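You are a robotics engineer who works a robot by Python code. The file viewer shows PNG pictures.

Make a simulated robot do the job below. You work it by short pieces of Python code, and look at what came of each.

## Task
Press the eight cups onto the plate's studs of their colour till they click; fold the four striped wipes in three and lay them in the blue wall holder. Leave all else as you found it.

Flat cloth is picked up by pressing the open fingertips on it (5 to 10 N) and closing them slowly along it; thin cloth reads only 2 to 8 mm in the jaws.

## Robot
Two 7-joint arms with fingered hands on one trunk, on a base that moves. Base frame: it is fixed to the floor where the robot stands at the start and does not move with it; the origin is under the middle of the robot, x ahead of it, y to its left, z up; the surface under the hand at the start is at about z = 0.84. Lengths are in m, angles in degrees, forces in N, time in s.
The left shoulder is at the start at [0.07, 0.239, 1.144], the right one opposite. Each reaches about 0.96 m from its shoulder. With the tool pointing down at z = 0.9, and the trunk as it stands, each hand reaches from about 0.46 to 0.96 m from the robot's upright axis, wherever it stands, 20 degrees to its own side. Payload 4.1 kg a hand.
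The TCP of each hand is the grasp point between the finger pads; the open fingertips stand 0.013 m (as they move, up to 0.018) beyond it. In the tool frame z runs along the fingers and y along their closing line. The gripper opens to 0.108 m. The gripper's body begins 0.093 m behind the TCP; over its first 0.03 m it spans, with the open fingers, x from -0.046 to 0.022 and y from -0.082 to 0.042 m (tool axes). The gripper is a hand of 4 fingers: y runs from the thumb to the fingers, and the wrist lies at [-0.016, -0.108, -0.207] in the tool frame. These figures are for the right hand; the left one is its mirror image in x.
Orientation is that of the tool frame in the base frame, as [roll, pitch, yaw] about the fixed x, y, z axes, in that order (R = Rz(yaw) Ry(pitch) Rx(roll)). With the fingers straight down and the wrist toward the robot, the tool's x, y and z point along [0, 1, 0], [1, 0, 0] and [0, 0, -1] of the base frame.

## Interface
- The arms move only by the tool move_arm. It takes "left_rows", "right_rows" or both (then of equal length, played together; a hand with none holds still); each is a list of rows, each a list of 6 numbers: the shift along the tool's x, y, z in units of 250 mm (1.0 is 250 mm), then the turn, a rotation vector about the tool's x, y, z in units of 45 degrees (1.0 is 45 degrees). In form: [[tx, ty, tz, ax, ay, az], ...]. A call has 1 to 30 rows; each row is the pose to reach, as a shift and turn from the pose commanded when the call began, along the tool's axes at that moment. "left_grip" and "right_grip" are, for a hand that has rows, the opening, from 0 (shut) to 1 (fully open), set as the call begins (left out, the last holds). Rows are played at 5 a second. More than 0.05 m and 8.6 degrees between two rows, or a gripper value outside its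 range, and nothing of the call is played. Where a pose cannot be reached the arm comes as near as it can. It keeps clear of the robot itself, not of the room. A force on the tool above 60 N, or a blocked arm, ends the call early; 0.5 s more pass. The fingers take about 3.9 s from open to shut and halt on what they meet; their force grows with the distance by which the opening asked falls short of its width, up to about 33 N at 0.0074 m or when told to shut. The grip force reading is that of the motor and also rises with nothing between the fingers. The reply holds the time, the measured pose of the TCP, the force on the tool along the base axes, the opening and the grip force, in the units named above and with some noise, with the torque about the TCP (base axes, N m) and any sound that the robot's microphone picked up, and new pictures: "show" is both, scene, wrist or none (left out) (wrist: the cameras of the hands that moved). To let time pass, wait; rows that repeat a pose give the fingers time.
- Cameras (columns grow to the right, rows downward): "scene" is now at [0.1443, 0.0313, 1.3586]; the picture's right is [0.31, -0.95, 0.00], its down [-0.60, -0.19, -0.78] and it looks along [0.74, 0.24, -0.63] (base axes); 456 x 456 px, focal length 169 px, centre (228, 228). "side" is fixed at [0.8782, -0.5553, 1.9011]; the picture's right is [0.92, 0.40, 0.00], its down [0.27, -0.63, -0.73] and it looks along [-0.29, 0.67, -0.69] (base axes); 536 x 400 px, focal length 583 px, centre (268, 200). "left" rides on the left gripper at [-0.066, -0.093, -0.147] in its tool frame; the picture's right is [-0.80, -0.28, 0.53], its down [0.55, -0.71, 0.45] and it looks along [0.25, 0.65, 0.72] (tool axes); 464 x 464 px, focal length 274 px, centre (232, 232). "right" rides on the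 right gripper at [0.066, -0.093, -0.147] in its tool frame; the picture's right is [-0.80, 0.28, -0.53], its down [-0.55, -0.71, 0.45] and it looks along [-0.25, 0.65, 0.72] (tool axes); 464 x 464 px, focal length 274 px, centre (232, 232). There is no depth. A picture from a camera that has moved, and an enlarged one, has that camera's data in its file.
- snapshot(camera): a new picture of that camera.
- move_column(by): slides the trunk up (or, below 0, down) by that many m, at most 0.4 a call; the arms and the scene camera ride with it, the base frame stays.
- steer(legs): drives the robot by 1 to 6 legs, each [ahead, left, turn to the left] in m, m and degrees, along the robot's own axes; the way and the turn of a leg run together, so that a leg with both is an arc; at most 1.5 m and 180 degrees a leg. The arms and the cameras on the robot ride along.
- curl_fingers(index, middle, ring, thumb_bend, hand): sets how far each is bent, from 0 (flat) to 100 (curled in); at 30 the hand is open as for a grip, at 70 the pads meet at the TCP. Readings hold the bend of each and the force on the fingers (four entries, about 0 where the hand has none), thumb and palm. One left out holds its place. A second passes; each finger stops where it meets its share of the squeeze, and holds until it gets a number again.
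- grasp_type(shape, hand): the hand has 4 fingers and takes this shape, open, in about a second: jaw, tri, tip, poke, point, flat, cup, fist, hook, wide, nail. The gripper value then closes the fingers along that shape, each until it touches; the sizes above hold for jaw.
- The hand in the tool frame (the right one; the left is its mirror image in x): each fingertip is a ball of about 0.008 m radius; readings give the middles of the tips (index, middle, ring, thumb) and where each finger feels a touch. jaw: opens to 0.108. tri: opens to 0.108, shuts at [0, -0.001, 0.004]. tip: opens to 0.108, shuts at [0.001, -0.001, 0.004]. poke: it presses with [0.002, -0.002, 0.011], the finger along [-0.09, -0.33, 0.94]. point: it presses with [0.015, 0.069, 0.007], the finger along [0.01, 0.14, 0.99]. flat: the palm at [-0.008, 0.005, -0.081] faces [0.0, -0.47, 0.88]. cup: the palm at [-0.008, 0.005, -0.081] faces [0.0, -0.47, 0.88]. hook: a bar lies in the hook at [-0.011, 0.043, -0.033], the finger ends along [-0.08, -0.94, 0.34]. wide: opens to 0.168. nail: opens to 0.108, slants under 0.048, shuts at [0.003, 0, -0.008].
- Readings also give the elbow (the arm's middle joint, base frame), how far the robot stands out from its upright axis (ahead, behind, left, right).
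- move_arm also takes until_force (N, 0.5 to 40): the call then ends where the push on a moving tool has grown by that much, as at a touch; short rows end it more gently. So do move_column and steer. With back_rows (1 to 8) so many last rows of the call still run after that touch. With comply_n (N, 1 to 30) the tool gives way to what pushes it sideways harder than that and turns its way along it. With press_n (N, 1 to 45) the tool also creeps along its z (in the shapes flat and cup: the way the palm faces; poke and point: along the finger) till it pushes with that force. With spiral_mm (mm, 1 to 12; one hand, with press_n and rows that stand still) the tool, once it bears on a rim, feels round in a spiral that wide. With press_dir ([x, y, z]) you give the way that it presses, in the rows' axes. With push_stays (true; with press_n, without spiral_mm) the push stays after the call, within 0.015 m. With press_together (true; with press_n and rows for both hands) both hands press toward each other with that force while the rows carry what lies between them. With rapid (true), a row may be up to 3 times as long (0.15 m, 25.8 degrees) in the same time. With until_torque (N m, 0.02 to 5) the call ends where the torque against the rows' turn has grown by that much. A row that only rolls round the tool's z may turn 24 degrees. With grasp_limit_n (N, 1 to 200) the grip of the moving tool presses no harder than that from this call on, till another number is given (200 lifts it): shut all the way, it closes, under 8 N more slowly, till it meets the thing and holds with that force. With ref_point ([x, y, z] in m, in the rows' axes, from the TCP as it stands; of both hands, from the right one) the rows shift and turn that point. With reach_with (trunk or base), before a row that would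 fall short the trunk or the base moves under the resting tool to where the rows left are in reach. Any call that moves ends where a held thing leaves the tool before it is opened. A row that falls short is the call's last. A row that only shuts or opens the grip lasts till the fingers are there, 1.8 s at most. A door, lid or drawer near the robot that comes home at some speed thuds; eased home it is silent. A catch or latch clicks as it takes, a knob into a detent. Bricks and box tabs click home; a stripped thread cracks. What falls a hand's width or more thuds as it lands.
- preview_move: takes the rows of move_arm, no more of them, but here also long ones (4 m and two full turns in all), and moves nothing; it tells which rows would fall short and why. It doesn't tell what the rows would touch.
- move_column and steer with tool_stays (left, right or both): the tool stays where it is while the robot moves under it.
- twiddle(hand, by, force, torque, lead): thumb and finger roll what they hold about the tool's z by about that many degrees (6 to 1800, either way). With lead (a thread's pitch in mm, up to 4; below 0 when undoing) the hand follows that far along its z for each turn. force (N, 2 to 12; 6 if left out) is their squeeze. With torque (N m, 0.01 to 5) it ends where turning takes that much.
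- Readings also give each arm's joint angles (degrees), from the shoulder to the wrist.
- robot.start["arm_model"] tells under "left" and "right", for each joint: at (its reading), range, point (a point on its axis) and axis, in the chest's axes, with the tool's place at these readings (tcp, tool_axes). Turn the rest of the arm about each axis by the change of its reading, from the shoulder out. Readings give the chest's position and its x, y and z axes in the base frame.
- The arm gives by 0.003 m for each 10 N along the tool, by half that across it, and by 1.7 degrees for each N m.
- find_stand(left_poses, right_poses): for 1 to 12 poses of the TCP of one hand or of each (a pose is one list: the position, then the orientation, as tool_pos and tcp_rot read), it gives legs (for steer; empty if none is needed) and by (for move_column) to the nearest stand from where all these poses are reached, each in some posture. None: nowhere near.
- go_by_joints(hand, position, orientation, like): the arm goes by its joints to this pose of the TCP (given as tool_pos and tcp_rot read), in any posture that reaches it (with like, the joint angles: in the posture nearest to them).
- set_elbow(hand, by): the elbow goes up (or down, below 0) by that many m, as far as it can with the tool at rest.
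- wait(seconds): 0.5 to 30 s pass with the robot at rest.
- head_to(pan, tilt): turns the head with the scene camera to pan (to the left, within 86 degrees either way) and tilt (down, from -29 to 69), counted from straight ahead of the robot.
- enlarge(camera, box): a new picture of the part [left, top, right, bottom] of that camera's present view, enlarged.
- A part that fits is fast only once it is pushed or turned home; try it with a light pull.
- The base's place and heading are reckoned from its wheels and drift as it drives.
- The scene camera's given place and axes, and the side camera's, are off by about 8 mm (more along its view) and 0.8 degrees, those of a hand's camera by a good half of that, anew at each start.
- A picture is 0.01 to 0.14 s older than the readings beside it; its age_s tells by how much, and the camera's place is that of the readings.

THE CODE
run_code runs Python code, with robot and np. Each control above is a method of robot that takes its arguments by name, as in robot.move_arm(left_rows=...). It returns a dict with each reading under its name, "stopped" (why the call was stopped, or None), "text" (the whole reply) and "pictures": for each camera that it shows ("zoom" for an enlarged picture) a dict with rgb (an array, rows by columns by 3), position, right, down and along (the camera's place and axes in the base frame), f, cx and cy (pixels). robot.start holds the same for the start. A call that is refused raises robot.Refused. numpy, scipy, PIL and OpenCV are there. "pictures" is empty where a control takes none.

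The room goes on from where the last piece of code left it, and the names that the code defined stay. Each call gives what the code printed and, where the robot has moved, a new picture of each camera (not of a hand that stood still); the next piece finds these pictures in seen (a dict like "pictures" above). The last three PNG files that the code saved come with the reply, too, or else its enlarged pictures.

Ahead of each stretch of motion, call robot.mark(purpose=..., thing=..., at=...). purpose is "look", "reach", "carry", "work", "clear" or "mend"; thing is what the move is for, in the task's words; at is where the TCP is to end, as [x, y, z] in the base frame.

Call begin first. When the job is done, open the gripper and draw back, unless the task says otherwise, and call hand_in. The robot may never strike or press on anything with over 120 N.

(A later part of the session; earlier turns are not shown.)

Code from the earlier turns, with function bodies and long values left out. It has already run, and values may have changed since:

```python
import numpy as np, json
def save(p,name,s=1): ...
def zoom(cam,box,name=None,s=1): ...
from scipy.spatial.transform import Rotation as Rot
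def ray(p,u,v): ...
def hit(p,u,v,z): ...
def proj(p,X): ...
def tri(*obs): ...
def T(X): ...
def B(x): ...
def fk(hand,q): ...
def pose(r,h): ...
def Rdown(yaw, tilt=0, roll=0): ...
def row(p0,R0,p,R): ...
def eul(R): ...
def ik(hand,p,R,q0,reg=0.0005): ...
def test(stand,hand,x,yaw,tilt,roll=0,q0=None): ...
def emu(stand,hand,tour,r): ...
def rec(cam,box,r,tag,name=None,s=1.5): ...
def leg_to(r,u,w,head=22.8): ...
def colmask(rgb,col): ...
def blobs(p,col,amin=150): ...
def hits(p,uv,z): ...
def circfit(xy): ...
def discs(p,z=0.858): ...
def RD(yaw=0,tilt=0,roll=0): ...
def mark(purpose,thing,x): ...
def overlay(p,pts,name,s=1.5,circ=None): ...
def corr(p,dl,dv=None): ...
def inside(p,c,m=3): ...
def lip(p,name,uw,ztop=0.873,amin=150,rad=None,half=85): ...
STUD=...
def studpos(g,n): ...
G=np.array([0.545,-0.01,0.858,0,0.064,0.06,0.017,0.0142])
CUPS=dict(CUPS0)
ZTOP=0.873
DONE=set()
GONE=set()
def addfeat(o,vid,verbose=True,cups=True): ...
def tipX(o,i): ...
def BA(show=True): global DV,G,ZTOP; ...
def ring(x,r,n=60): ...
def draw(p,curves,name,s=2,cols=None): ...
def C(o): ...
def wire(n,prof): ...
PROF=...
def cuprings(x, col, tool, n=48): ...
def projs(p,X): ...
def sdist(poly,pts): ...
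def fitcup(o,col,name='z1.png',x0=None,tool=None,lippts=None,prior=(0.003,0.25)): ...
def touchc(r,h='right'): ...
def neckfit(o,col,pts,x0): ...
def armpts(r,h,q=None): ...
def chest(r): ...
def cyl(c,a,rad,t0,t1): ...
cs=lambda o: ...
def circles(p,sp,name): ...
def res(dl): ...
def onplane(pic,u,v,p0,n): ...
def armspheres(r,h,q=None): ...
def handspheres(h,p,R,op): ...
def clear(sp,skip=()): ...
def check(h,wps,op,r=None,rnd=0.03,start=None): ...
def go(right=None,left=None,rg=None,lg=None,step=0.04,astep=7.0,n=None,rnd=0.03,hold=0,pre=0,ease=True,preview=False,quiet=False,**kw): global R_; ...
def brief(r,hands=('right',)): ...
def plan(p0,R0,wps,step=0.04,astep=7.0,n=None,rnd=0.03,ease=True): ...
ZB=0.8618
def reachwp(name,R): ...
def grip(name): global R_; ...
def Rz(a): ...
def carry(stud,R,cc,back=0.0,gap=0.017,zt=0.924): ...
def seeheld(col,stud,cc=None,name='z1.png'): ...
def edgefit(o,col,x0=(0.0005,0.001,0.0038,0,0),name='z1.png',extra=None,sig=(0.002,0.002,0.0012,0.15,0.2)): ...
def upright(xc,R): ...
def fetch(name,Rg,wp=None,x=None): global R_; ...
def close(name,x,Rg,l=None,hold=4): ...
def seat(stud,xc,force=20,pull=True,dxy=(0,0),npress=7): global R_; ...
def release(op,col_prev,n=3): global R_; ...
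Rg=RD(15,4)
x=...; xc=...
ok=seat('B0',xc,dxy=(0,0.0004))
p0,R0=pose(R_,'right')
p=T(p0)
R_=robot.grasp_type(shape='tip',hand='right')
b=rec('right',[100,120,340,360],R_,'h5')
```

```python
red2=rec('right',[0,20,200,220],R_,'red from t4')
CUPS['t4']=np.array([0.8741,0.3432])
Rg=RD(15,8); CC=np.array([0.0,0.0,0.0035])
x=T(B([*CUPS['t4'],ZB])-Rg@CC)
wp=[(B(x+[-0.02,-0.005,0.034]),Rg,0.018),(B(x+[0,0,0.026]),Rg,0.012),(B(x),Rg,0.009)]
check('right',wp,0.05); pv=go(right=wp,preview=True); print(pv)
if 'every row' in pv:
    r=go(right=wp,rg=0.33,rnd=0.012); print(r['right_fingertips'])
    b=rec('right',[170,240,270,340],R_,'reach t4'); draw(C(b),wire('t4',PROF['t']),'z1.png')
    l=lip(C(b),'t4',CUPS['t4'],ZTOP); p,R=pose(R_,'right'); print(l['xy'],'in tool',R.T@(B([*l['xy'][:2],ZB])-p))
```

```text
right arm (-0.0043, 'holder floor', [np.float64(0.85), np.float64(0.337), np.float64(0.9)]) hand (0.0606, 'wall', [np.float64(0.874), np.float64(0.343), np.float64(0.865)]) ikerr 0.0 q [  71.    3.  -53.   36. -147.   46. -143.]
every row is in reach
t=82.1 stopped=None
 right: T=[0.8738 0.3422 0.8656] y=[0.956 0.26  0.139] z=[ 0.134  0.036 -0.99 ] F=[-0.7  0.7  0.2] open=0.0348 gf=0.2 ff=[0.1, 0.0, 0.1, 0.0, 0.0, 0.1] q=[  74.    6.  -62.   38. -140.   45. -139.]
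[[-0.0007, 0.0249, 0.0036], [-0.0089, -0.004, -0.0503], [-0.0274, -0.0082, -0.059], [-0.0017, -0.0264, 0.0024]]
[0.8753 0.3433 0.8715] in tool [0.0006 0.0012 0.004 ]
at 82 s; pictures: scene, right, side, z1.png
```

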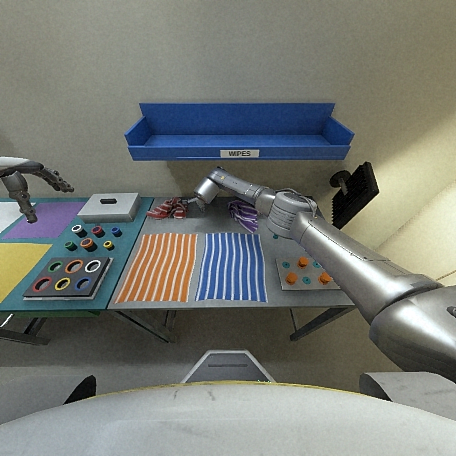

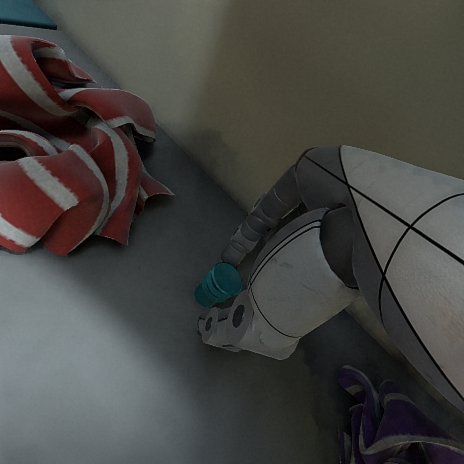

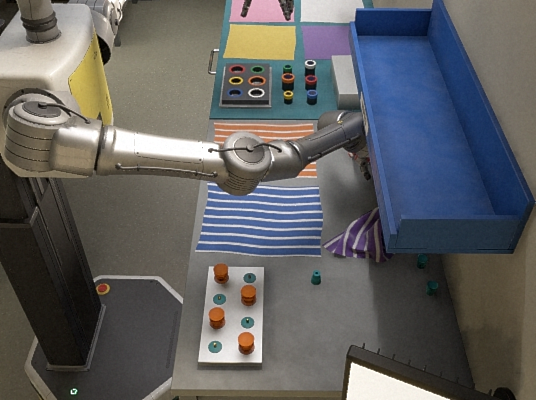

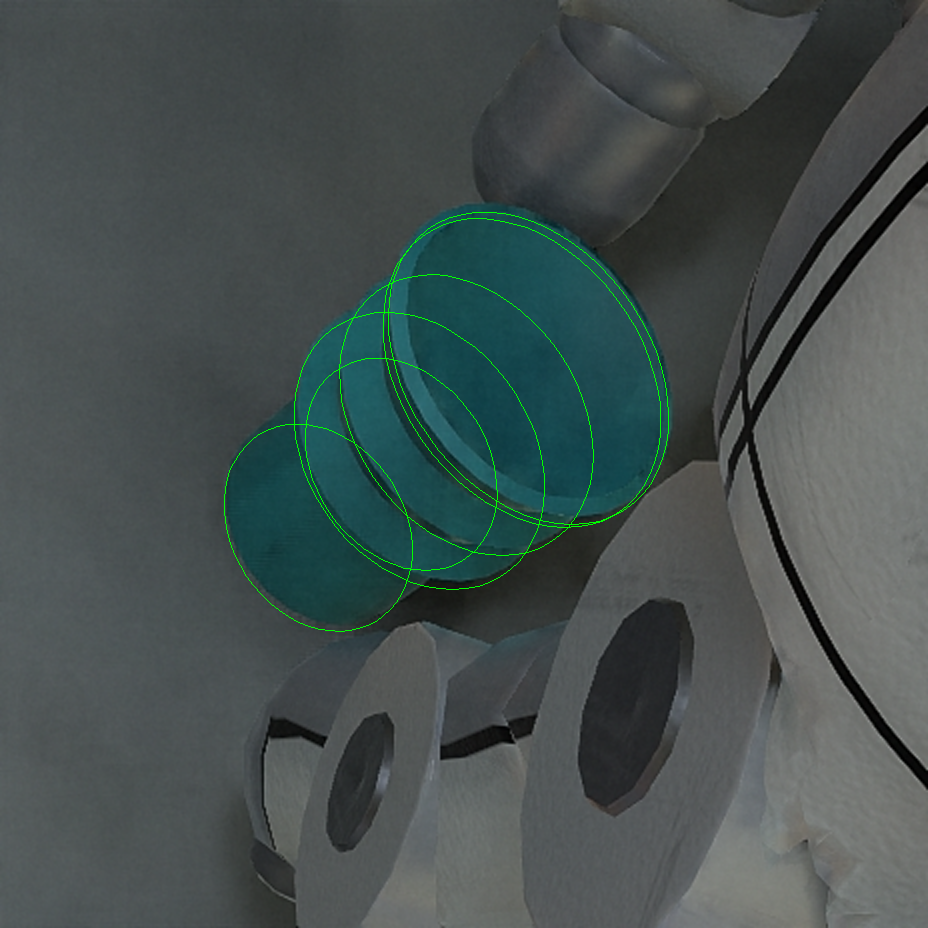

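```python
def check(h,wps,op,r=None,rnd=0.03,start=None,verbose=True):
    global CK
    r=r or R_; p0,R0=start[:2] if start else pose(r,h); c,Rc=chest(r); q=np.array(r[h+'_joint angles']) if not start else start[2]
    ba=(9,None);bh=(9,None);em=0
    for p,R in plan(p0,R0,[w[:2] for w in wps],0.02,6,None,rnd,False):
        q,e,ea=ik(h,Rc.T@(p-c),Rc.T@R,q); em=max(em,e)
        ba=min(ba,clear(armspheres(r,h,q))+(T(p).round(3).tolist(),)); bh=min(bh,clear(handspheres(h,p,R,op),('table',))+(T(p).round(3).tolist(),))
    if verbose: print(h,'arm',ba,'hand',bh,'ikerr',round(em,4),'q',q.round())
    CK=(p,R,q); return min(ba[0],bh[0])
def safe(op=0.03,margin=0.008,rnd=0.03,**hs):
    c=min(check(h,w,op,rnd=rnd) for h,w in hs.items()); pv=go(**hs,preview=True,rnd=rnd)
    ok=c>margin and 'every row' in pv
    if not ok: print('NOT SAFE',c,pv)
    return ok
print('now',clear(armspheres(R_,'right')))
p,R=pose(R_,'right')
r=go(right=[(p+R@np.array([0.0013,0.0012,0.0003]),Rg)],rg=0.05,n=1,hold=5,grasp_limit_n=8); GONE.add('t4'); print(r['right_fingertips'])
b=rec('right',[170,240,270,340],R_,'g t4'); draw(C(b),wire('t4',PROF['t']),'z1.png')
```

```text
now (0.0213, 'holder floor')
t=83.8 stopped=None
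 right: T=[0.8751 0.3441 0.8662] y=[0.958 0.252 0.137] z=[ 0.133  0.033 -0.991] F=[-0.6 -2.   1.8] open=0.02 gf=8.1 ff=[5.8, 0.0, 0.1, 0.0, 5.9, 0.0] q=[  74.    5.  -62.   37. -140.   45. -139.]
  [right_mean force]: [0.14, -1.87, 1.68]
  [right_touch]: [[0.0004, 0.0112, 0.0031], None, None, [-0.0005, -0.008, 0.0028]]
[[0.0004, 0.0159, 0.0039], [-0.0094, -0.0045, -0.06], [-0.0271, -0.0066, -0.0693], [0.0002, -0.0134, 0.0024]]
at 84 s; pictures: scene, right, side, z1.png
```

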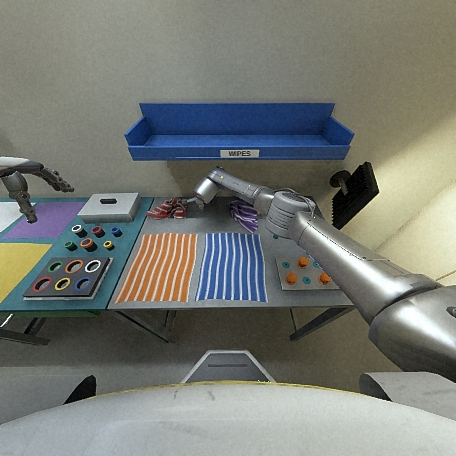

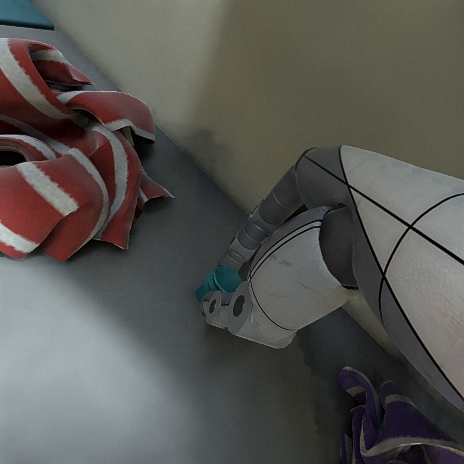

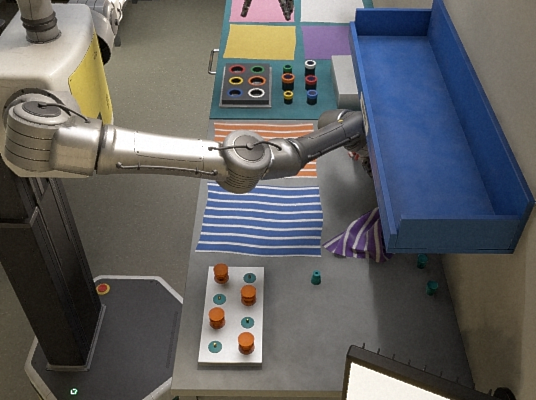

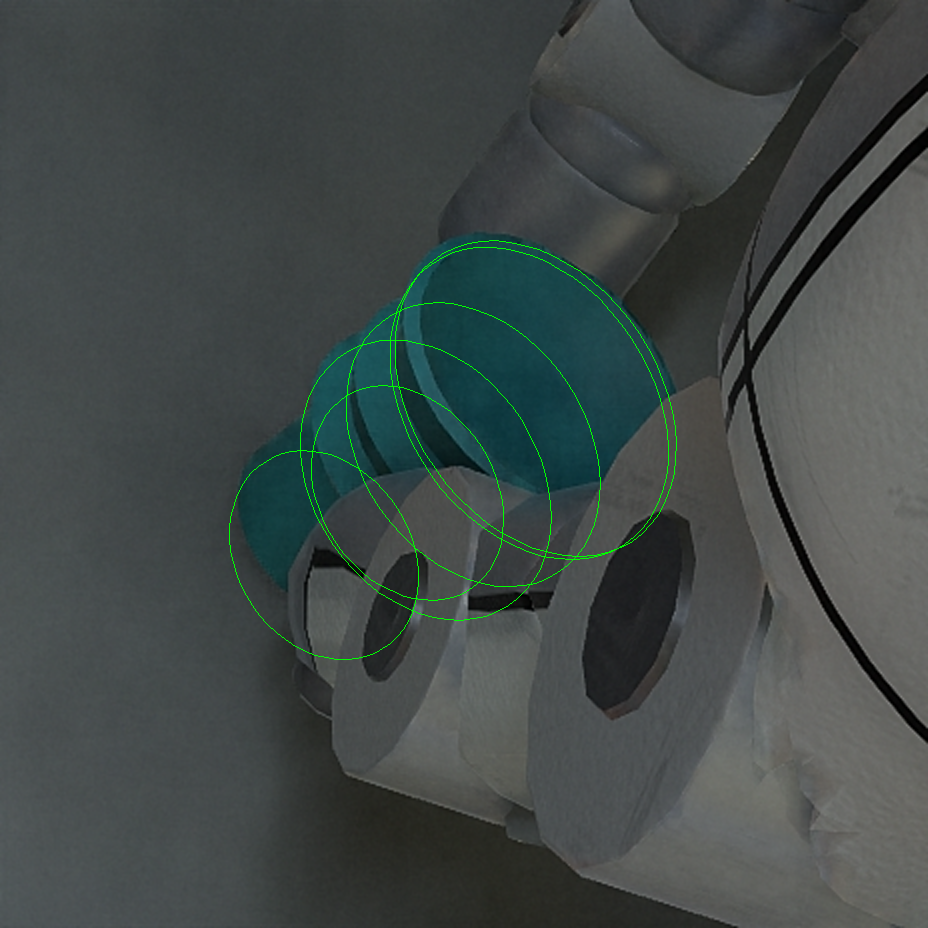

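```python
p0,R0=pose(R_,'right'); p=T(p0); Rs=RD(15,3); s=studpos(G,'B1')
x=T(B(s+[0,0,0.035])-Rs@np.array([0,0.001,0.004]))
wp=[(B(p+[-0.003,0,0.009]),R0,0.015),(B(p+[-0.08,-0.03,0.022]),R0,0.03),(B([0.62,0.10,0.926]),Rs),(B([x[0],x[1],0.926]),Rs),(B(x),Rs,0.015)]
if safe(right=wp,rnd=0.02):
    mark('carry','teal cup',x)
    r=go(right=wp,hold=1,rnd=0.02); print(r['right_fingertips'])
    t=r['right_touch']; c0=(np.array(t[0])+np.array(t[3]))/2
    b,xc=seeheld('t','B1',cc=c0); xc=edgefit(b,'t',x0=np.r_[c0[:2],0.0045,0,-0.05],extra=[ring(s,G[7])])
```

```text
right arm (0.0124, 'holder floor', [0.843, 0.333, 0.88]) hand (0.0776, 'wall', [0.861, 0.34, 0.877]) ikerr 0.0 q [  30.   89.  -54.  141. -146.   51. -114.]
t=89.2 stopped=None
 right: T=[ 0.4773 -0.0751  0.8961] y=[0.964 0.26  0.058] z=[ 0.054  0.022 -0.998] F=[ 0.  -1.2  0.1] open=0.02 gf=8.3 ff=[7.8, 0.1, 0.1, 0.0, 7.8, 0.0] q=[  40.   90.  -66.  142. -151.   49. -108.]
  [right_touch]: [[0.0004, 0.0119, 0.0031], None, None, [-0.0003, -0.01, 0.0022]]
[[0.0009, 0.0173, 0.0037], [-0.0089, -0.0035, -0.0626], [-0.0278, -0.0035, -0.0714], [0.0004, -0.0162, 0.0025]]
-79.2 [-0.0001 -0.0005  0.0051] [ 1.  -4.4]
-78.5 [-0.0001 -0.0006  0.0051] [ 0.7 -4.1]
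-72.0 [-0.0005  0.0002  0.0059] [ 1.5 -7.4]
at 89 s; pictures: scene, right, side, z1.png
```

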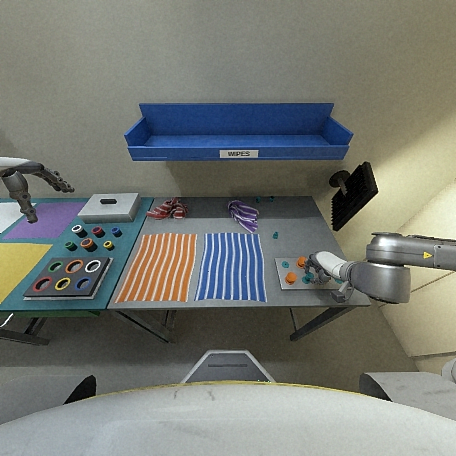

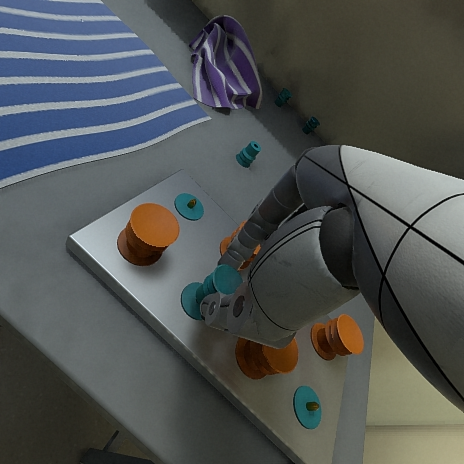

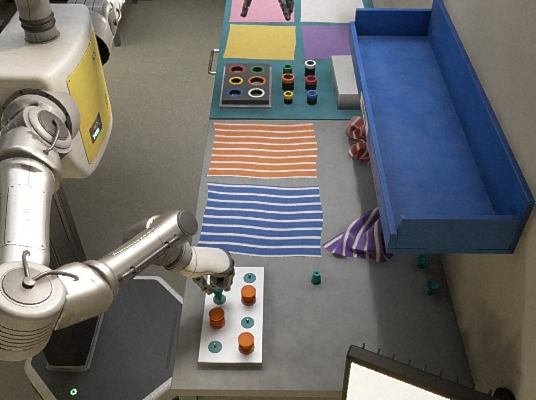

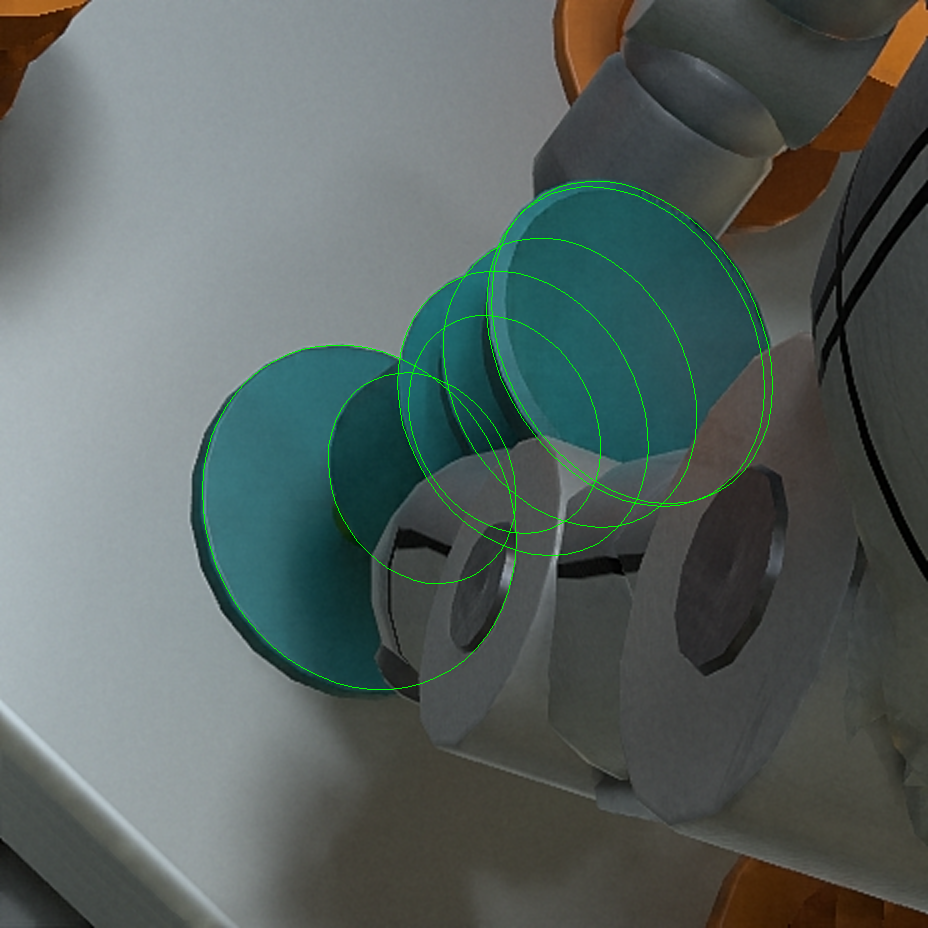

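```python
def seat(stud,xc,force=20,pull=True,dxy=(0,0),npress=7,R=None,**kw):
    global R_
    p0,R0=pose(R_,'right'); R=upright(xc,R0) if R is None else R; s=studpos(G,stud)+[dxy[0],dxy[1],0]
    ax=np.array([xc[3],xc[4],1.]); ax/=np.linalg.norm(ax); neck=xc[:3]+0.018*ax
    x=B(s+[0,0,0.0135])-R@neck
    thing=('orange' if STUD[stud][2]=='o' else 'teal')+' cup'
    mark('work',thing,T(x)-[0,0,0.013])
    ang=np.degrees(Rot.from_matrix(R0.T@R).magnitude())
    go(right=[(x,R)],n=max(2,int(ang/3)+1),ease=False,**kw)
    p,R1=pose(R_,'right'); e=R1.T@np.r_[(B(s)-(p+R1@neck))[:2],0]; print('neck off',T(R1@e))
    dn=[float(v) for v in R1.T@np.array([0,0,-1.])]
    R_=robot.move_arm(right_rows=[[float(v) for v in e/0.25]+[0]*3]*npress,press_n=force,press_dir=dn); brief(R_)
    p,R1=pose(R_,'right'); h=(p+R1@neck)[2]-G[2]; print('neck over plate',round(h,4))
    ok='snap' in str(R_.get('heard',''))
    if ok and pull:
        R_=robot.move_arm(right_rows=[[0]*6]*4,press_n=2,press_dir=[-v for v in dn]); brief(R_)
        p,R1=pose(R_,'right'); h=(p+R1@neck)[2]-G[2]; print('neck over plate',round(h,4)); ok=h<0.003
        if ok: DONE.add(stud)
    return ok
xc[1]=0.0001; xc[3]=0; xc[4]=np.tan(np.radians(-3.3))
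ok=seat('B1',xc,force=15,dxy=(-0.0003,0.0003),grasp_limit_n=12,rg=0.05); print(ok)
b=rec('right',[160,245,260,345],R_,'p5'); s=studpos(G,'B1')
draw(C(b),[ring(s+[0,0,0.0295-dz],rr) for dz,rr in PROF['t']]+[ring(s,G[7])],'z1.png')
```

```text
t=90.1 stopped=None
 right: T=[ 0.4778 -0.0749  0.896 ] y=[0.964 0.26  0.054] z=[ 0.053  0.012 -0.999] F=[ 0.2  0.1 -0.2] open=0.0188 gf=12.4 ff=[10.8, 0.0, 0.0, 0.0, 10.8, 0.1] q=[  40.   90.  -66.  142. -150.   50. -109.]
  [right_touch]: [[0.0009, 0.0126, 0.003], None, None, [0.0001, -0.0099, 0.0029]]
neck off [ 0.0006 -0.     -0.    ]
t=92.0 stopped=None
 right: T=[ 0.4784 -0.0751  0.8802] y=[0.964 0.26  0.058] z=[ 0.056  0.012 -0.998] F=[-0.5 -1.6 11.9] open=0.0192 gf=12.1 ff=[10.7, 0.0, 0.0, 0.0, 12.6, 0.0] q=[  38.   88.  -66.  141. -153.   50. -108.]
  [right_mean force]: [0.04, -1.19, 8.45]
  [right_touch]: [[0.0008, 0.0122, 0.003], None, None, [-0.0001, -0.0107, 0.003]]
  [heard]: snap
neck over plate -0.0028
t=93.3 stopped=None
 right: T=[ 0.4784 -0.0753  0.8823] y=[0.964 0.26  0.054] z=[ 0.053  0.012 -0.999] F=[-0.8 -0.  -6.4] open=0.0176 gf=11.6 ff=[9.9, 0.0, 0.1, 0.1, 10.5, 0.0] q=[  39.   88.  -66.  141. -153.   50. -108.]
  [right_mean force]: [-0.21, -0.1, -3.15]
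  [right_touch]: [[0.0012, 0.0115, 0.0029], None, None, [0.0002, -0.0108, 0.0035]]
neck over plate -0.0007
True
at 93 s; pictures: scene, right, side, z1.png
```

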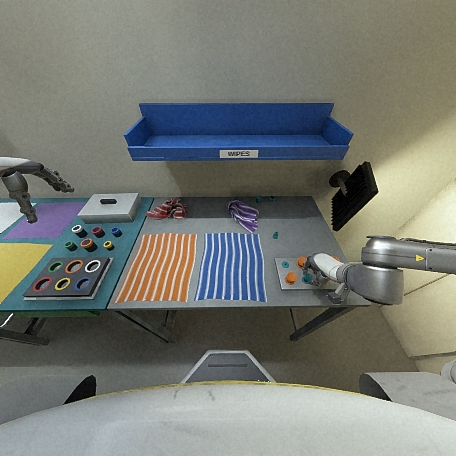

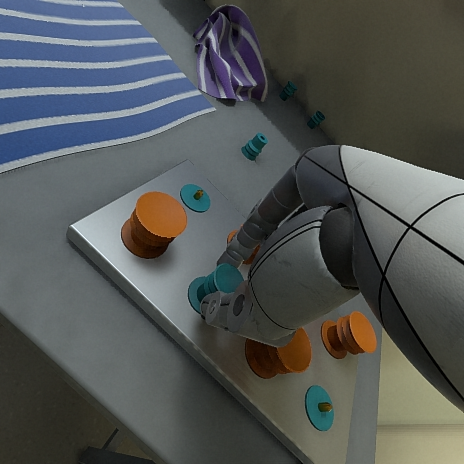

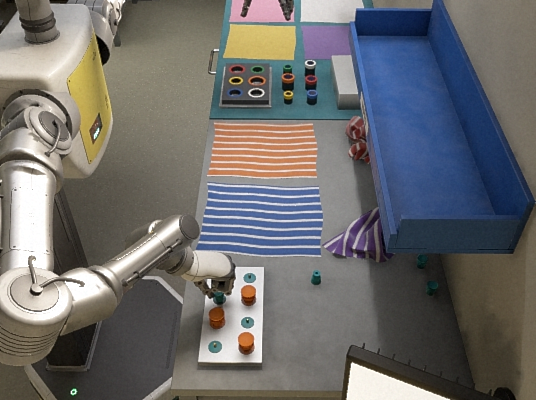

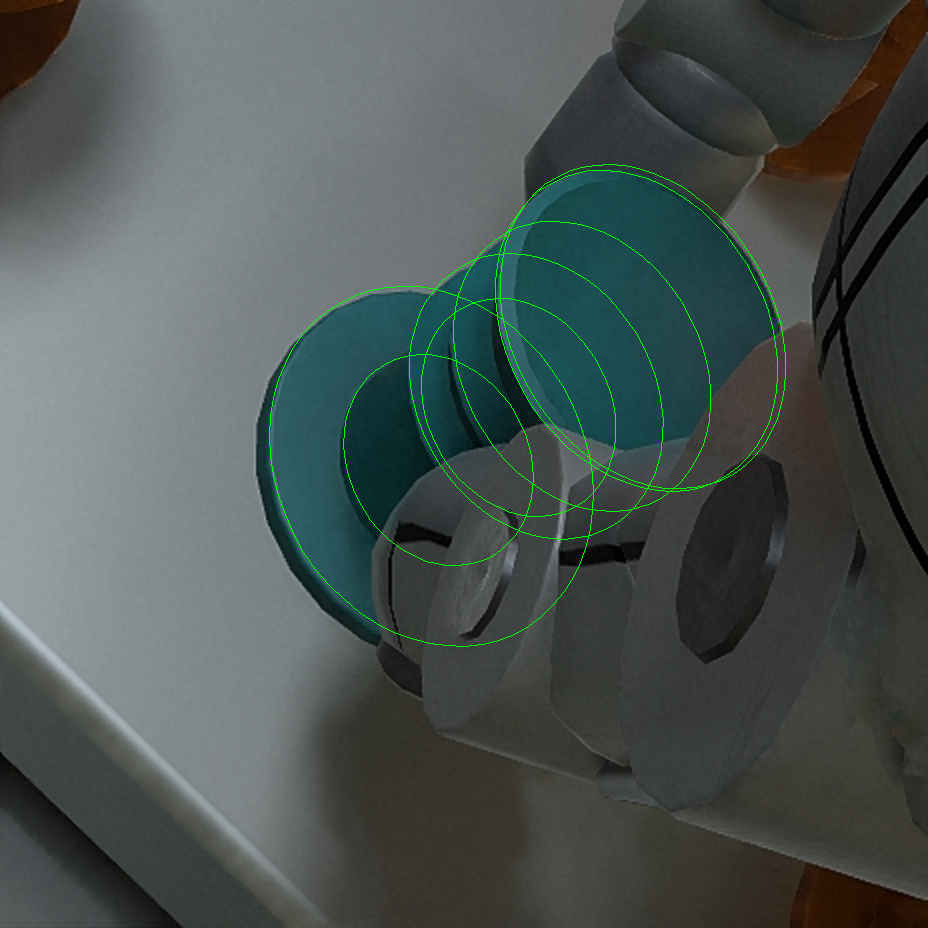

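```python
SHAPE={'right':'tip','left':'jaw'}
def handspheres(h,p,R,op):
    yf=op/2+0.008; m=np.array([1 if h=='right' else -1,1,1])
    L=[((-0.016,-0.075,-0.163),0.04),((-0.014,-0.04,-0.125),0.038),((-0.012,0,-0.1),0.035),((0.066,-0.093,-0.15),0.026),((0.025,-0.09,-0.165),0.02),((-0.005,-0.035,-0.075),0.022),((-0.012,-0.035,-0.055),0.02),((-0.003,-yf-0.009,-0.028),0.012),((-0.002,-yf,0.003),0.008)]
    k=0.013*max(0,1-(yf-0.02)/0.055)
    if SHAPE[h]=='jaw':
        for x in (0.01,-0.01,-0.028):
            L+=[((x,yf,0.004 if x>-0.02 else 0),0.008),((x,yf+k,-0.013),0.009),((x,yf*0.45+0.04-(0.004 if x<-0.02 else 0),-0.042),0.0105),((x,0.032,-0.089),0.014)]
    else:
        L+=[((0,yf,0.004),0.008),((0.002,yf+k,-0.013),0.009),((0.005,yf*0.45+0.04,-0.042),0.0105),((0.01,0.032,-0.089),0.014)]
        for x in (-0.01,-0.028): L+=[((x,0.036,-0.042),0.0105),((x,0.008,-0.038),0.0095),((x,0.032,-0.089),0.014)]
    return [(p+R@(np.array(c)*m),rr) for c,rr in L]
c_,Rc_=chest(R_); q0=np.array([60,37,-52,50,-135,45,-150.])
for name in ['t2','t3']:
    out=[]
    for yaw in range(-75,76,15):
        for tilt in (4,9,14):
            for roll in (-35,-25,-15,0,15,25,35):
                if roll*yaw>0: continue
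                R=RD(yaw,tilt,roll); p=B([*CUPS[name],ZB+0.006])-R@CC
                ch=clear(handspheres('right',p,R,0.033),('table',))
                if ch[0]<0.01: continue
                q,e,ea=ik('right',Rc_.T@(p-c_),Rc_.T@R,q0)
                if e>0.001 or ea>0.5 or q[3]<22: continue
                ca=clear(armspheres(R_,'right',q))
                if ca[0]>0.018: out.append((abs(roll)+1.5*tilt+abs(yaw)*0.15,yaw,tilt,roll,ch,ca,q.round().tolist()))
    out.sort(); print(name)
    for o in out[:8]: print(o)
```

```text
t2
(37.75, -45, 4, 25, (0.0141, 'wall'), (0.0305, 'holder floor'), [56.0, 33.0, -41.0, 53.0, -156.0, 54.0, -96.0])
(40.0, -60, 4, 25, (0.0259, 'wall'), (0.0208, 'holder floor'), [60.0, 30.0, -46.0, 50.0, -162.0, 65.0, -78.0])
(42.75, -45, 14, 15, (0.0152, 'wall'), (0.0213, 'holder floor'), [63.0, 32.0, -55.0, 52.0, -162.0, 61.0, -88.0])
(45.25, -45, 9, 25, (0.0171, 'wall'), (0.0359, 'holder floor'), [56.0, 34.0, -43.0, 56.0, -162.0, 55.0, -91.0])
(47.5, -60, 9, 25, (0.0267, 'wall'), (0.0236, 'holder floor'), [63.0, 31.0, -56.0, 51.0, -162.0, 65.0, -71.0])
(47.75, -45, 4, 35, (0.0191, 'wall'), (0.0557, 'holder floor'), [50.0, 33.0, -33.0, 58.0, -159.0, 47.0, -95.0])
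(50.0, -60, 4, 35, (0.0275, 'wall'), (0.0379, 'holder floor'), [59.0, 35.0, -52.0, 57.0, -162.0, 58.0, -65.0])
(50.5, -30, 14, 25, (0.0111, 'wall'), (0.0566, 'holder floor'), [50.0, 35.0, -37.0, 58.0, -158.0, 41.0, -111.0])
t3
(33.0, -30, 9, 15, (0.0108, 'wall'), (0.0227, 'holder floor'), [60.0, 28.0, -47.0, 53.0, -157.0, 56.0, -106.0])
(35.5, -30, 4, 25, (0.0107, 'wall'), (0.0391, 'holder floor'), [57.0, 30.0, -42.0, 53.0, -148.0, 48.0, -110.0])
(37.75, -45, 4, 25, (0.0214, 'wall'), (0.0282, 'holder floor'), [58.0, 27.0, -42.0, 55.0, -161.0, 60.0, -90.0])
(38.25, 15, 14, -15, (0.0113, 'wall'), (0.0251, 'holder floor'), [63.0, 32.0, -57.0, 53.0, -147.0, 41.0, -151.0])
(40.0, -60, 4, 25, (0.0332, 'wall'), (0.0182, 'holder floor'), [64.0, 24.0, -52.0, 49.0, -162.0, 69.0, -72.0])
(40.5, -30, 14, 15, (0.0149, 'wall'), (0.029, 'holder floor'), [60.0, 30.0, -51.0, 57.0, -162.0, 56.0, -100.0])
(40.5, 30, 14, -15, (0.0177, 'wall'), (0.0183, 'holder floor'), [75.0, 36.0, -93.0, 47.0, -103.0, 16.0, -170.0])
(42.75, -45, 14, 15, (0.0225, 'wall'), (0.0194, 'holder floor'), [67.0, 25.0, -61.0, 51.0, -162.0, 66.0, -82.0])
at 93 s; pictures: none, as the robot has not moved
```

```python
release(0.37,'t',n=2)
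def sidereach(name,Rg,via):
    p0,R0=pose(R_,'right'); p=T(p0)
    x=T(B([*CUPS[name],ZB])-Rg@CC); d=T(Rg[:,0]).copy(); d[2]=0; d/=np.linalg.norm(d)
    return x,[(B(p+[0,0,0.042]),R0,0.022)]+via+[(B(x-d*0.075+[0,0,0.012]),Rg),(B(x-d*0.03+[0,0,0.003]),Rg,0.02)],[(B(x),Rg,0.012)]
Rg=RD(-50,4,28)
x,wp,wp2=sidereach('t2',Rg,[(B([0.62,-0.085,0.926]),RD(0,4,5))])
if safe(right=wp+wp2,op=0.04):
    mark('reach','teal cup',x)
    r=go(right=wp)
    b=rec('right',[150,190,290,330],R_,'h6'); draw(C(b),wire('t2',PROF['t']),'z1.png')
    l=lip(C(b),'t2',CUPS['t2'],ZTOP); print(l['xy'] if l else None,CUPS['t2'],clear(armspheres(R_,'right')))
```

```text
t=94.2 stopped=None
 right: T=[ 0.4786 -0.0749  0.8821] y=[0.964 0.26  0.056] z=[ 0.054  0.013 -0.998] F=[-0.2 -0.7  0.4] open=0.0248 gf=0.0 ff=[0.0, 0.0, 0.0, 0.1, 0.1, 0.0] q=[  39.   88.  -66.  141. -153.   50. -108.]
right arm (0.0301, 'holder floor', [0.903, -0.078, 0.873]) hand (0.0187, 'wall', [0.946, -0.039, 0.865]) ikerr 0.0 q [  60.   35.  -52.   52. -153.   53.  -82.]
t=98.8 stopped=None
 right: T=[ 0.9234 -0.0612  0.8684] y=[ 0.64  -0.765  0.071] z=[ 0.4    0.253 -0.881] F=[ 1.5 -1.3  0.3] open=0.0408 gf=0.2 ff=[0.0, 0.1, 0.1, 0.1, 0.1, 0.1] q=[  57.   41.  -53.   62. -153.   56.  -79.]
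[ 0.9491 -0.0408  0.8715] [ 0.947  -0.0385] (0.0306, 'holder floor')
at 99 s; pictures: scene, right, side, z1.png
```

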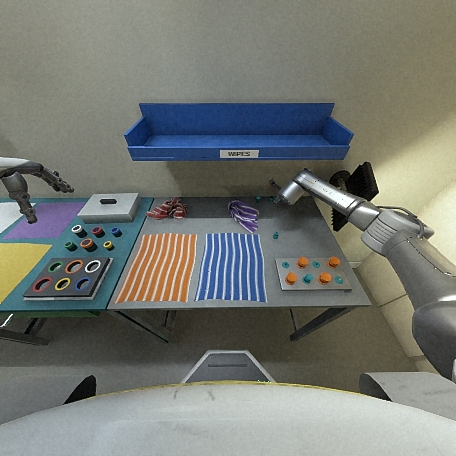

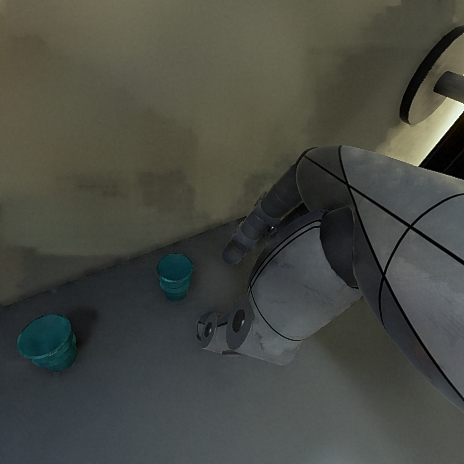

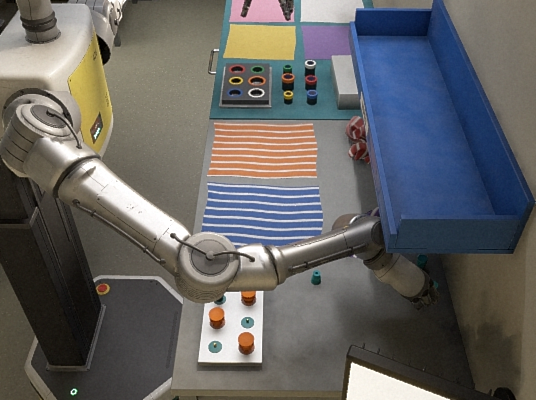

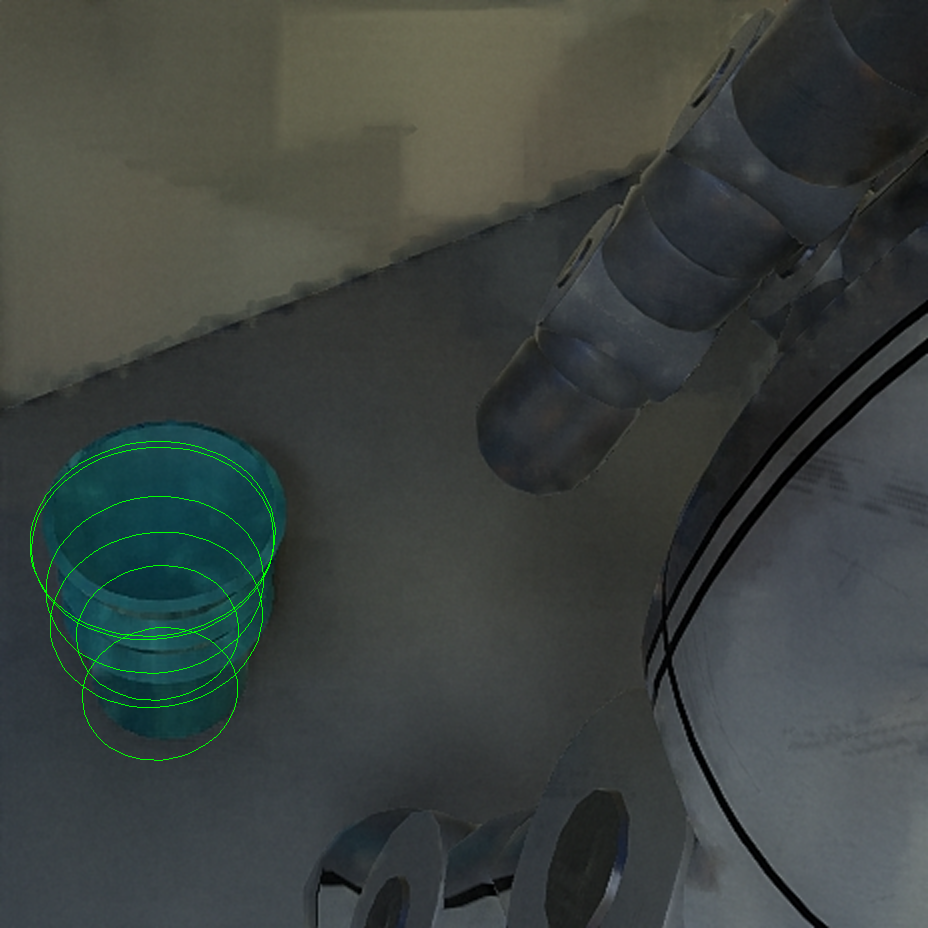

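```python
addfeat(b,'h6'); b3=rec('right',[0,290,110,400],R_,'h6 t3'); addfeat(b3,'h6')
BA()
print({k:v.round(4) for k,v in DV.items()})
for o,n in((b,'t2'),(b3,'t3')): print(lip(C(o),n,CUPS[n],ZTOP)['xy'],CUPS[n])
draw(C(b),wire('t2',PROF['t'])+[[B([0.995,w,0.843]) for w in (-0.15,0.1)]],'z1.png')
print('wall',T(hit(C(b),10/2,407/2,ZTOP-0.029)),T(hit(C(b),620/2,180/2,ZTOP-0.029)))
```

```text
h6 t2 [ 0.9491 -0.0408  0.8715]
h6 t3 t3 [0.9414 0.0368 0.8715]
rms 0.36142706461731455
right [ 0.0037  0.0007  0.0016 -0.0018  0.0118 -0.0052] sd [0.0005 0.0006 0.0013 0.0014 0.0015 0.0013]
scene [-0.0013  0.0009 -0.0036 -0.0017  0.0056  0.0032]
G [ 0.5432 -0.0158  0.8595 -0.0024  0.064   0.06    0.0169  0.0143] sd [0.0007 0.0006 0.0012 0.0013] ztop 0.8710992159945569 0.0012350335669243115 {'o': np.float64(0.017052779107325295), 't': np.float64(0.011732284350490146)}
{'t2': array([ 0.948 , -0.0398]), 't3': array([0.9407, 0.0373])}
{'a1': array([-0.0004, -0.0001,  0.0001,  0.0004, -0.0017,  0.0002]), 'a2': array([ 0.0002,  0.0002, -0.0001, -0.0012,  0.0005,  0.0008]), 'g1': array([-0.0002, -0.0002,  0.    ,  0.0004, -0.0001,  0.0001]), 'h4': array([ 0.0001,  0.0001,  0.0001,  0.    , -0.    ,  0.    ]), 'h5': array([ 0.0001, -0.0003, -0.0001, -0.0003,  0.    , -0.0004]), 'h6': array([-0.0006,  0.0007, -0.0005,  0.0001,  0.0002, -0.0001]), 'r2': array([ 0.0003, -0.0001,  0.0006,  0.0003, -0.0005, -0.0009]), 'righth1': array([ 0.0005, -0.0001, -0.0006,  0.0001,  0.0004, -0.0001]), 'rights1': array([-0.0001, -0.0001,  0.0004,  0.0002,  0.0006, -0.0002])}
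[ 0.9487 -0.0409  0.8711] [ 0.948  -0.0398]
[0.9412 0.0365 0.8711] [0.9407 0.0373]
wall [ 0.9924 -0.0405  0.8421] [ 0.9921 -0.1351  0.8421]
at 99 s; pictures: z1.png
```

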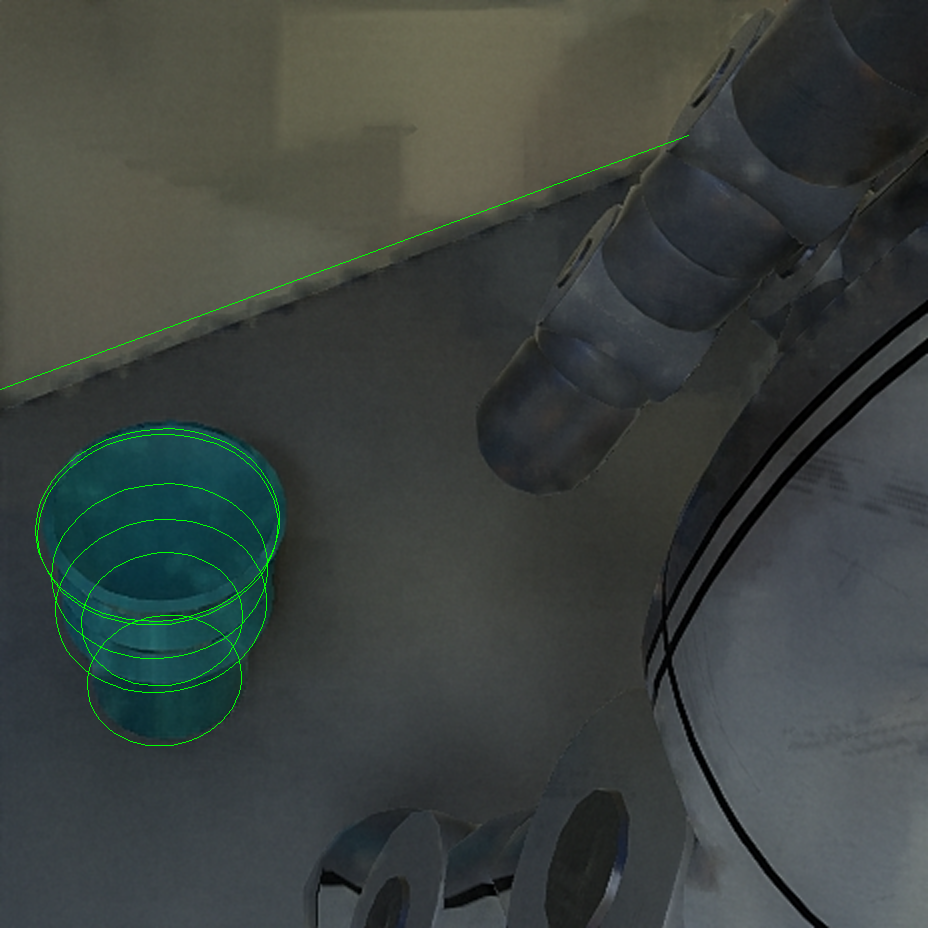

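```python
ZB=0.8610; CC=np.array([-0.0003,0.0003,0.0035]); CUPS['t2']=np.array([0.9487,-0.0409])
def pinch(name,Rg,x):
    r=go(right=[(B(x),Rg)],step=0.012,rg=0.34)
    b=rec('right',[170,240,270,340],R_,'reach '+name); l=lip(C(b),name,CUPS[name],ZTOP); p,R=pose(R_,'right')
    e=R.T@(B([*l['xy'][:2],ZB])-p)-CC; print('cup off the pinch centre',e)
    if np.linalg.norm(e)>0.005: draw(C(b),wire(name,PROF['t']),'z1.png'); return False
    r=go(right=[(p+R@e,Rg)],rg=0.05,n=1,hold=5,grasp_limit_n=8); GONE.add(name); print(r['right_fingertips'])
    b=rec('right',[170,240,270,340],R_,'g '+name); draw(C(b),wire(name,PROF['t']),'z1.png')
    t=r.get('right_touch',[None]*4); return t[0] is not None and t[3] is not None
x=T(B([*CUPS['t2'],ZB])-Rg@CC)
if safe(right=[(B(x),Rg)],op=0.04): print(pinch('t2',Rg,x))
```

```text
right arm (0.0324, 'holder floor', [0.935, -0.051, 0.866]) hand (0.017, 'wall', [0.947, -0.041, 0.864]) ikerr 0.0 q [  60.   35.  -53.   52. -153.   53.  -82.]
t=100.1 stopped=None
 right: T=[ 0.9475 -0.0412  0.8641] y=[ 0.64  -0.765  0.071] z=[ 0.4    0.253 -0.881] F=[ 0.7 -0.9 -0.5] open=0.0364 gf=0.1 ff=[0.0, 0.0, 0.0, 0.1, 0.0, 0.1] q=[  60.   36.  -53.   54. -153.   53.  -81.]
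cup off the pinch centre [ 0.0009 -0.0005  0.0003]
t=101.8 stopped=None
 right: T=[ 0.948  -0.0405  0.8639] y=[ 0.64  -0.765  0.071] z=[ 0.4    0.253 -0.881] F=[ 0.7 -1.5 -0.5] open=0.0192 gf=7.9 ff=[6.0, 0.1, 0.0, 0.0, 6.2, 0.1] q=[  60.   36.  -53.   54. -153.   53.  -81.]
  [right_mean force]: [1.34, -1.14, -0.4]
  [right_touch]: [[0.0012, 0.0087, 0.003], None, None, [0.0002, -0.0083, 0.0033]]
[[0.001, 0.0152, 0.0038], [-0.0087, -0.0027, -0.0594], [-0.0269, -0.0056, -0.0684], [-0.0004, -0.0151, 0.0027]]
True
at 102 s; pictures: scene, right, side, z1.png
```

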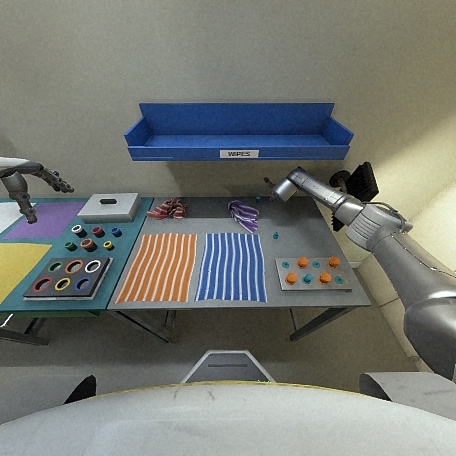

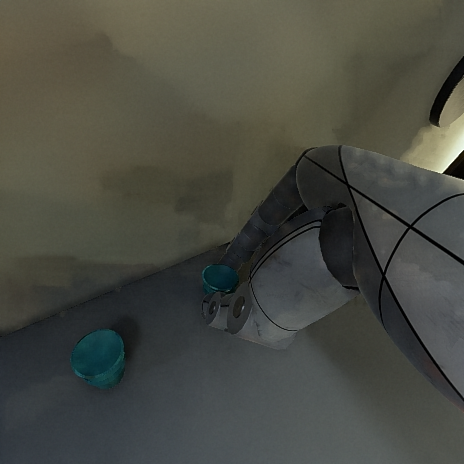

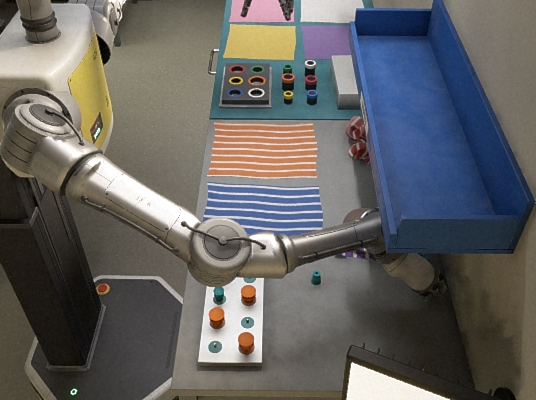

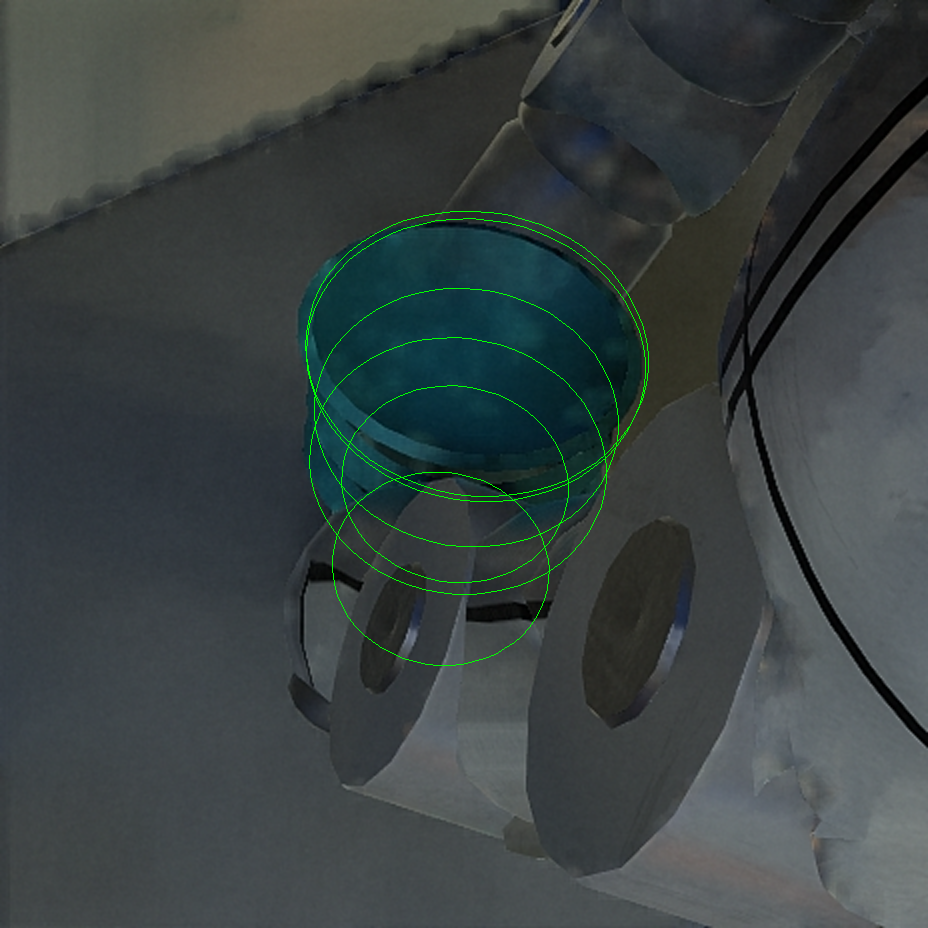

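```python
def carry2(stud,Rs,via,gap=0.018):
    p0,R0=pose(R_,'right'); p=T(p0); s=studpos(G,stud)
    x=T(B(s+[0,0,0.018+gap])-Rs@CC)
    return x,[(B(p+[-0.004,-0.002,0.009]),R0,0.015),(B(p+[-0.11,-0.04,0.02]),R0,0.035)]+via+[(B([x[0],x[1],0.926]),Rs),(B(x),Rs,0.015)]
def lookheld(stud,name='z1.png',sig=(0.0015,0.0015,0.0012,0.12,0.1)):
    t=R_['right_touch']; c0=(np.array(t[0])+np.array(t[3]))/2; print('touch mid',c0,R_['right_fingertips'])
    b,xc=seeheld('t',stud,cc=c0); x0=xc.copy(); x0[2]+=0.0007
    xc=edgefit(b,'t',x0=x0,extra=[ring(studpos(G,stud),G[7])],sig=sig,name=name)
    print('upright would be',np.degrees(np.arctan(x0[3:])).round(1)); return b,xc,x0
Rs=RD(-10,3,28)
x,wp=carry2('B3',Rs,[(B([0.63,-0.16,0.926]),RD(-20,3,28))])
if safe(right=wp,rnd=0.02):
    mark('carry','teal cup',x)
    r=go(right=wp,hold=1,rnd=0.02); b,xc,x0=lookheld('B3')
    a=rec('right',[0,150,260,410],R_,'a6 studs'); addfeat(a,'a6',cups=False); print(studpos(G,'A2'),studpos(G,'B3'))
```

```text
right arm (0.0249, 'holder floor', [0.916, -0.053, 0.876]) hand (0.032, 'wall', [0.934, -0.046, 0.874]) ikerr 0.0 q [ -22.  104.  -15.  124. -157.    9.  -76.]
t=107.5 stopped=None
 right: T=[ 0.4777 -0.196   0.8987] y=[ 0.983 -0.178  0.051] z=[ 0.128  0.455 -0.881] F=[ 0.3 -1.5  0.3] open=0.0172 gf=7.9 ff=[6.5, 0.0, 0.0, 0.1, 6.4, 0.0] q=[ -24.  104.  -13.  125. -160.   10.  -72.]
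  [right_touch]: [[0.0013, 0.0098, 0.003], None, None, [-0.0003, -0.0096, 0.0033]]
touch mid [0.0005 0.0001 0.0032] [[0.001, 0.0135, 0.0037], [-0.0085, -0.0022, -0.0636], [-0.0275, -0.0044, -0.0706], [0.0001, -0.0151, 0.0036]]
-52.5 [-0.0007 -0.0015  0.0049] [-28.7 -14.5]
-52.5 [-0.0007 -0.0015  0.0049] [-28.7 -14.5]
-41.9 [-0.      0.0011  0.0041] [-30.7  -3.8]
upright would be [-28.   -3.3]
a6 studs A2 [ 0.5418 -0.1364  0.8595]
a6 studs A0 [ 0.5419 -0.0164  0.8595]
[ 0.543  -0.1357  0.8595] [ 0.4788 -0.1955  0.8595]
at 107 s; pictures: scene, right, side, z1.png
```

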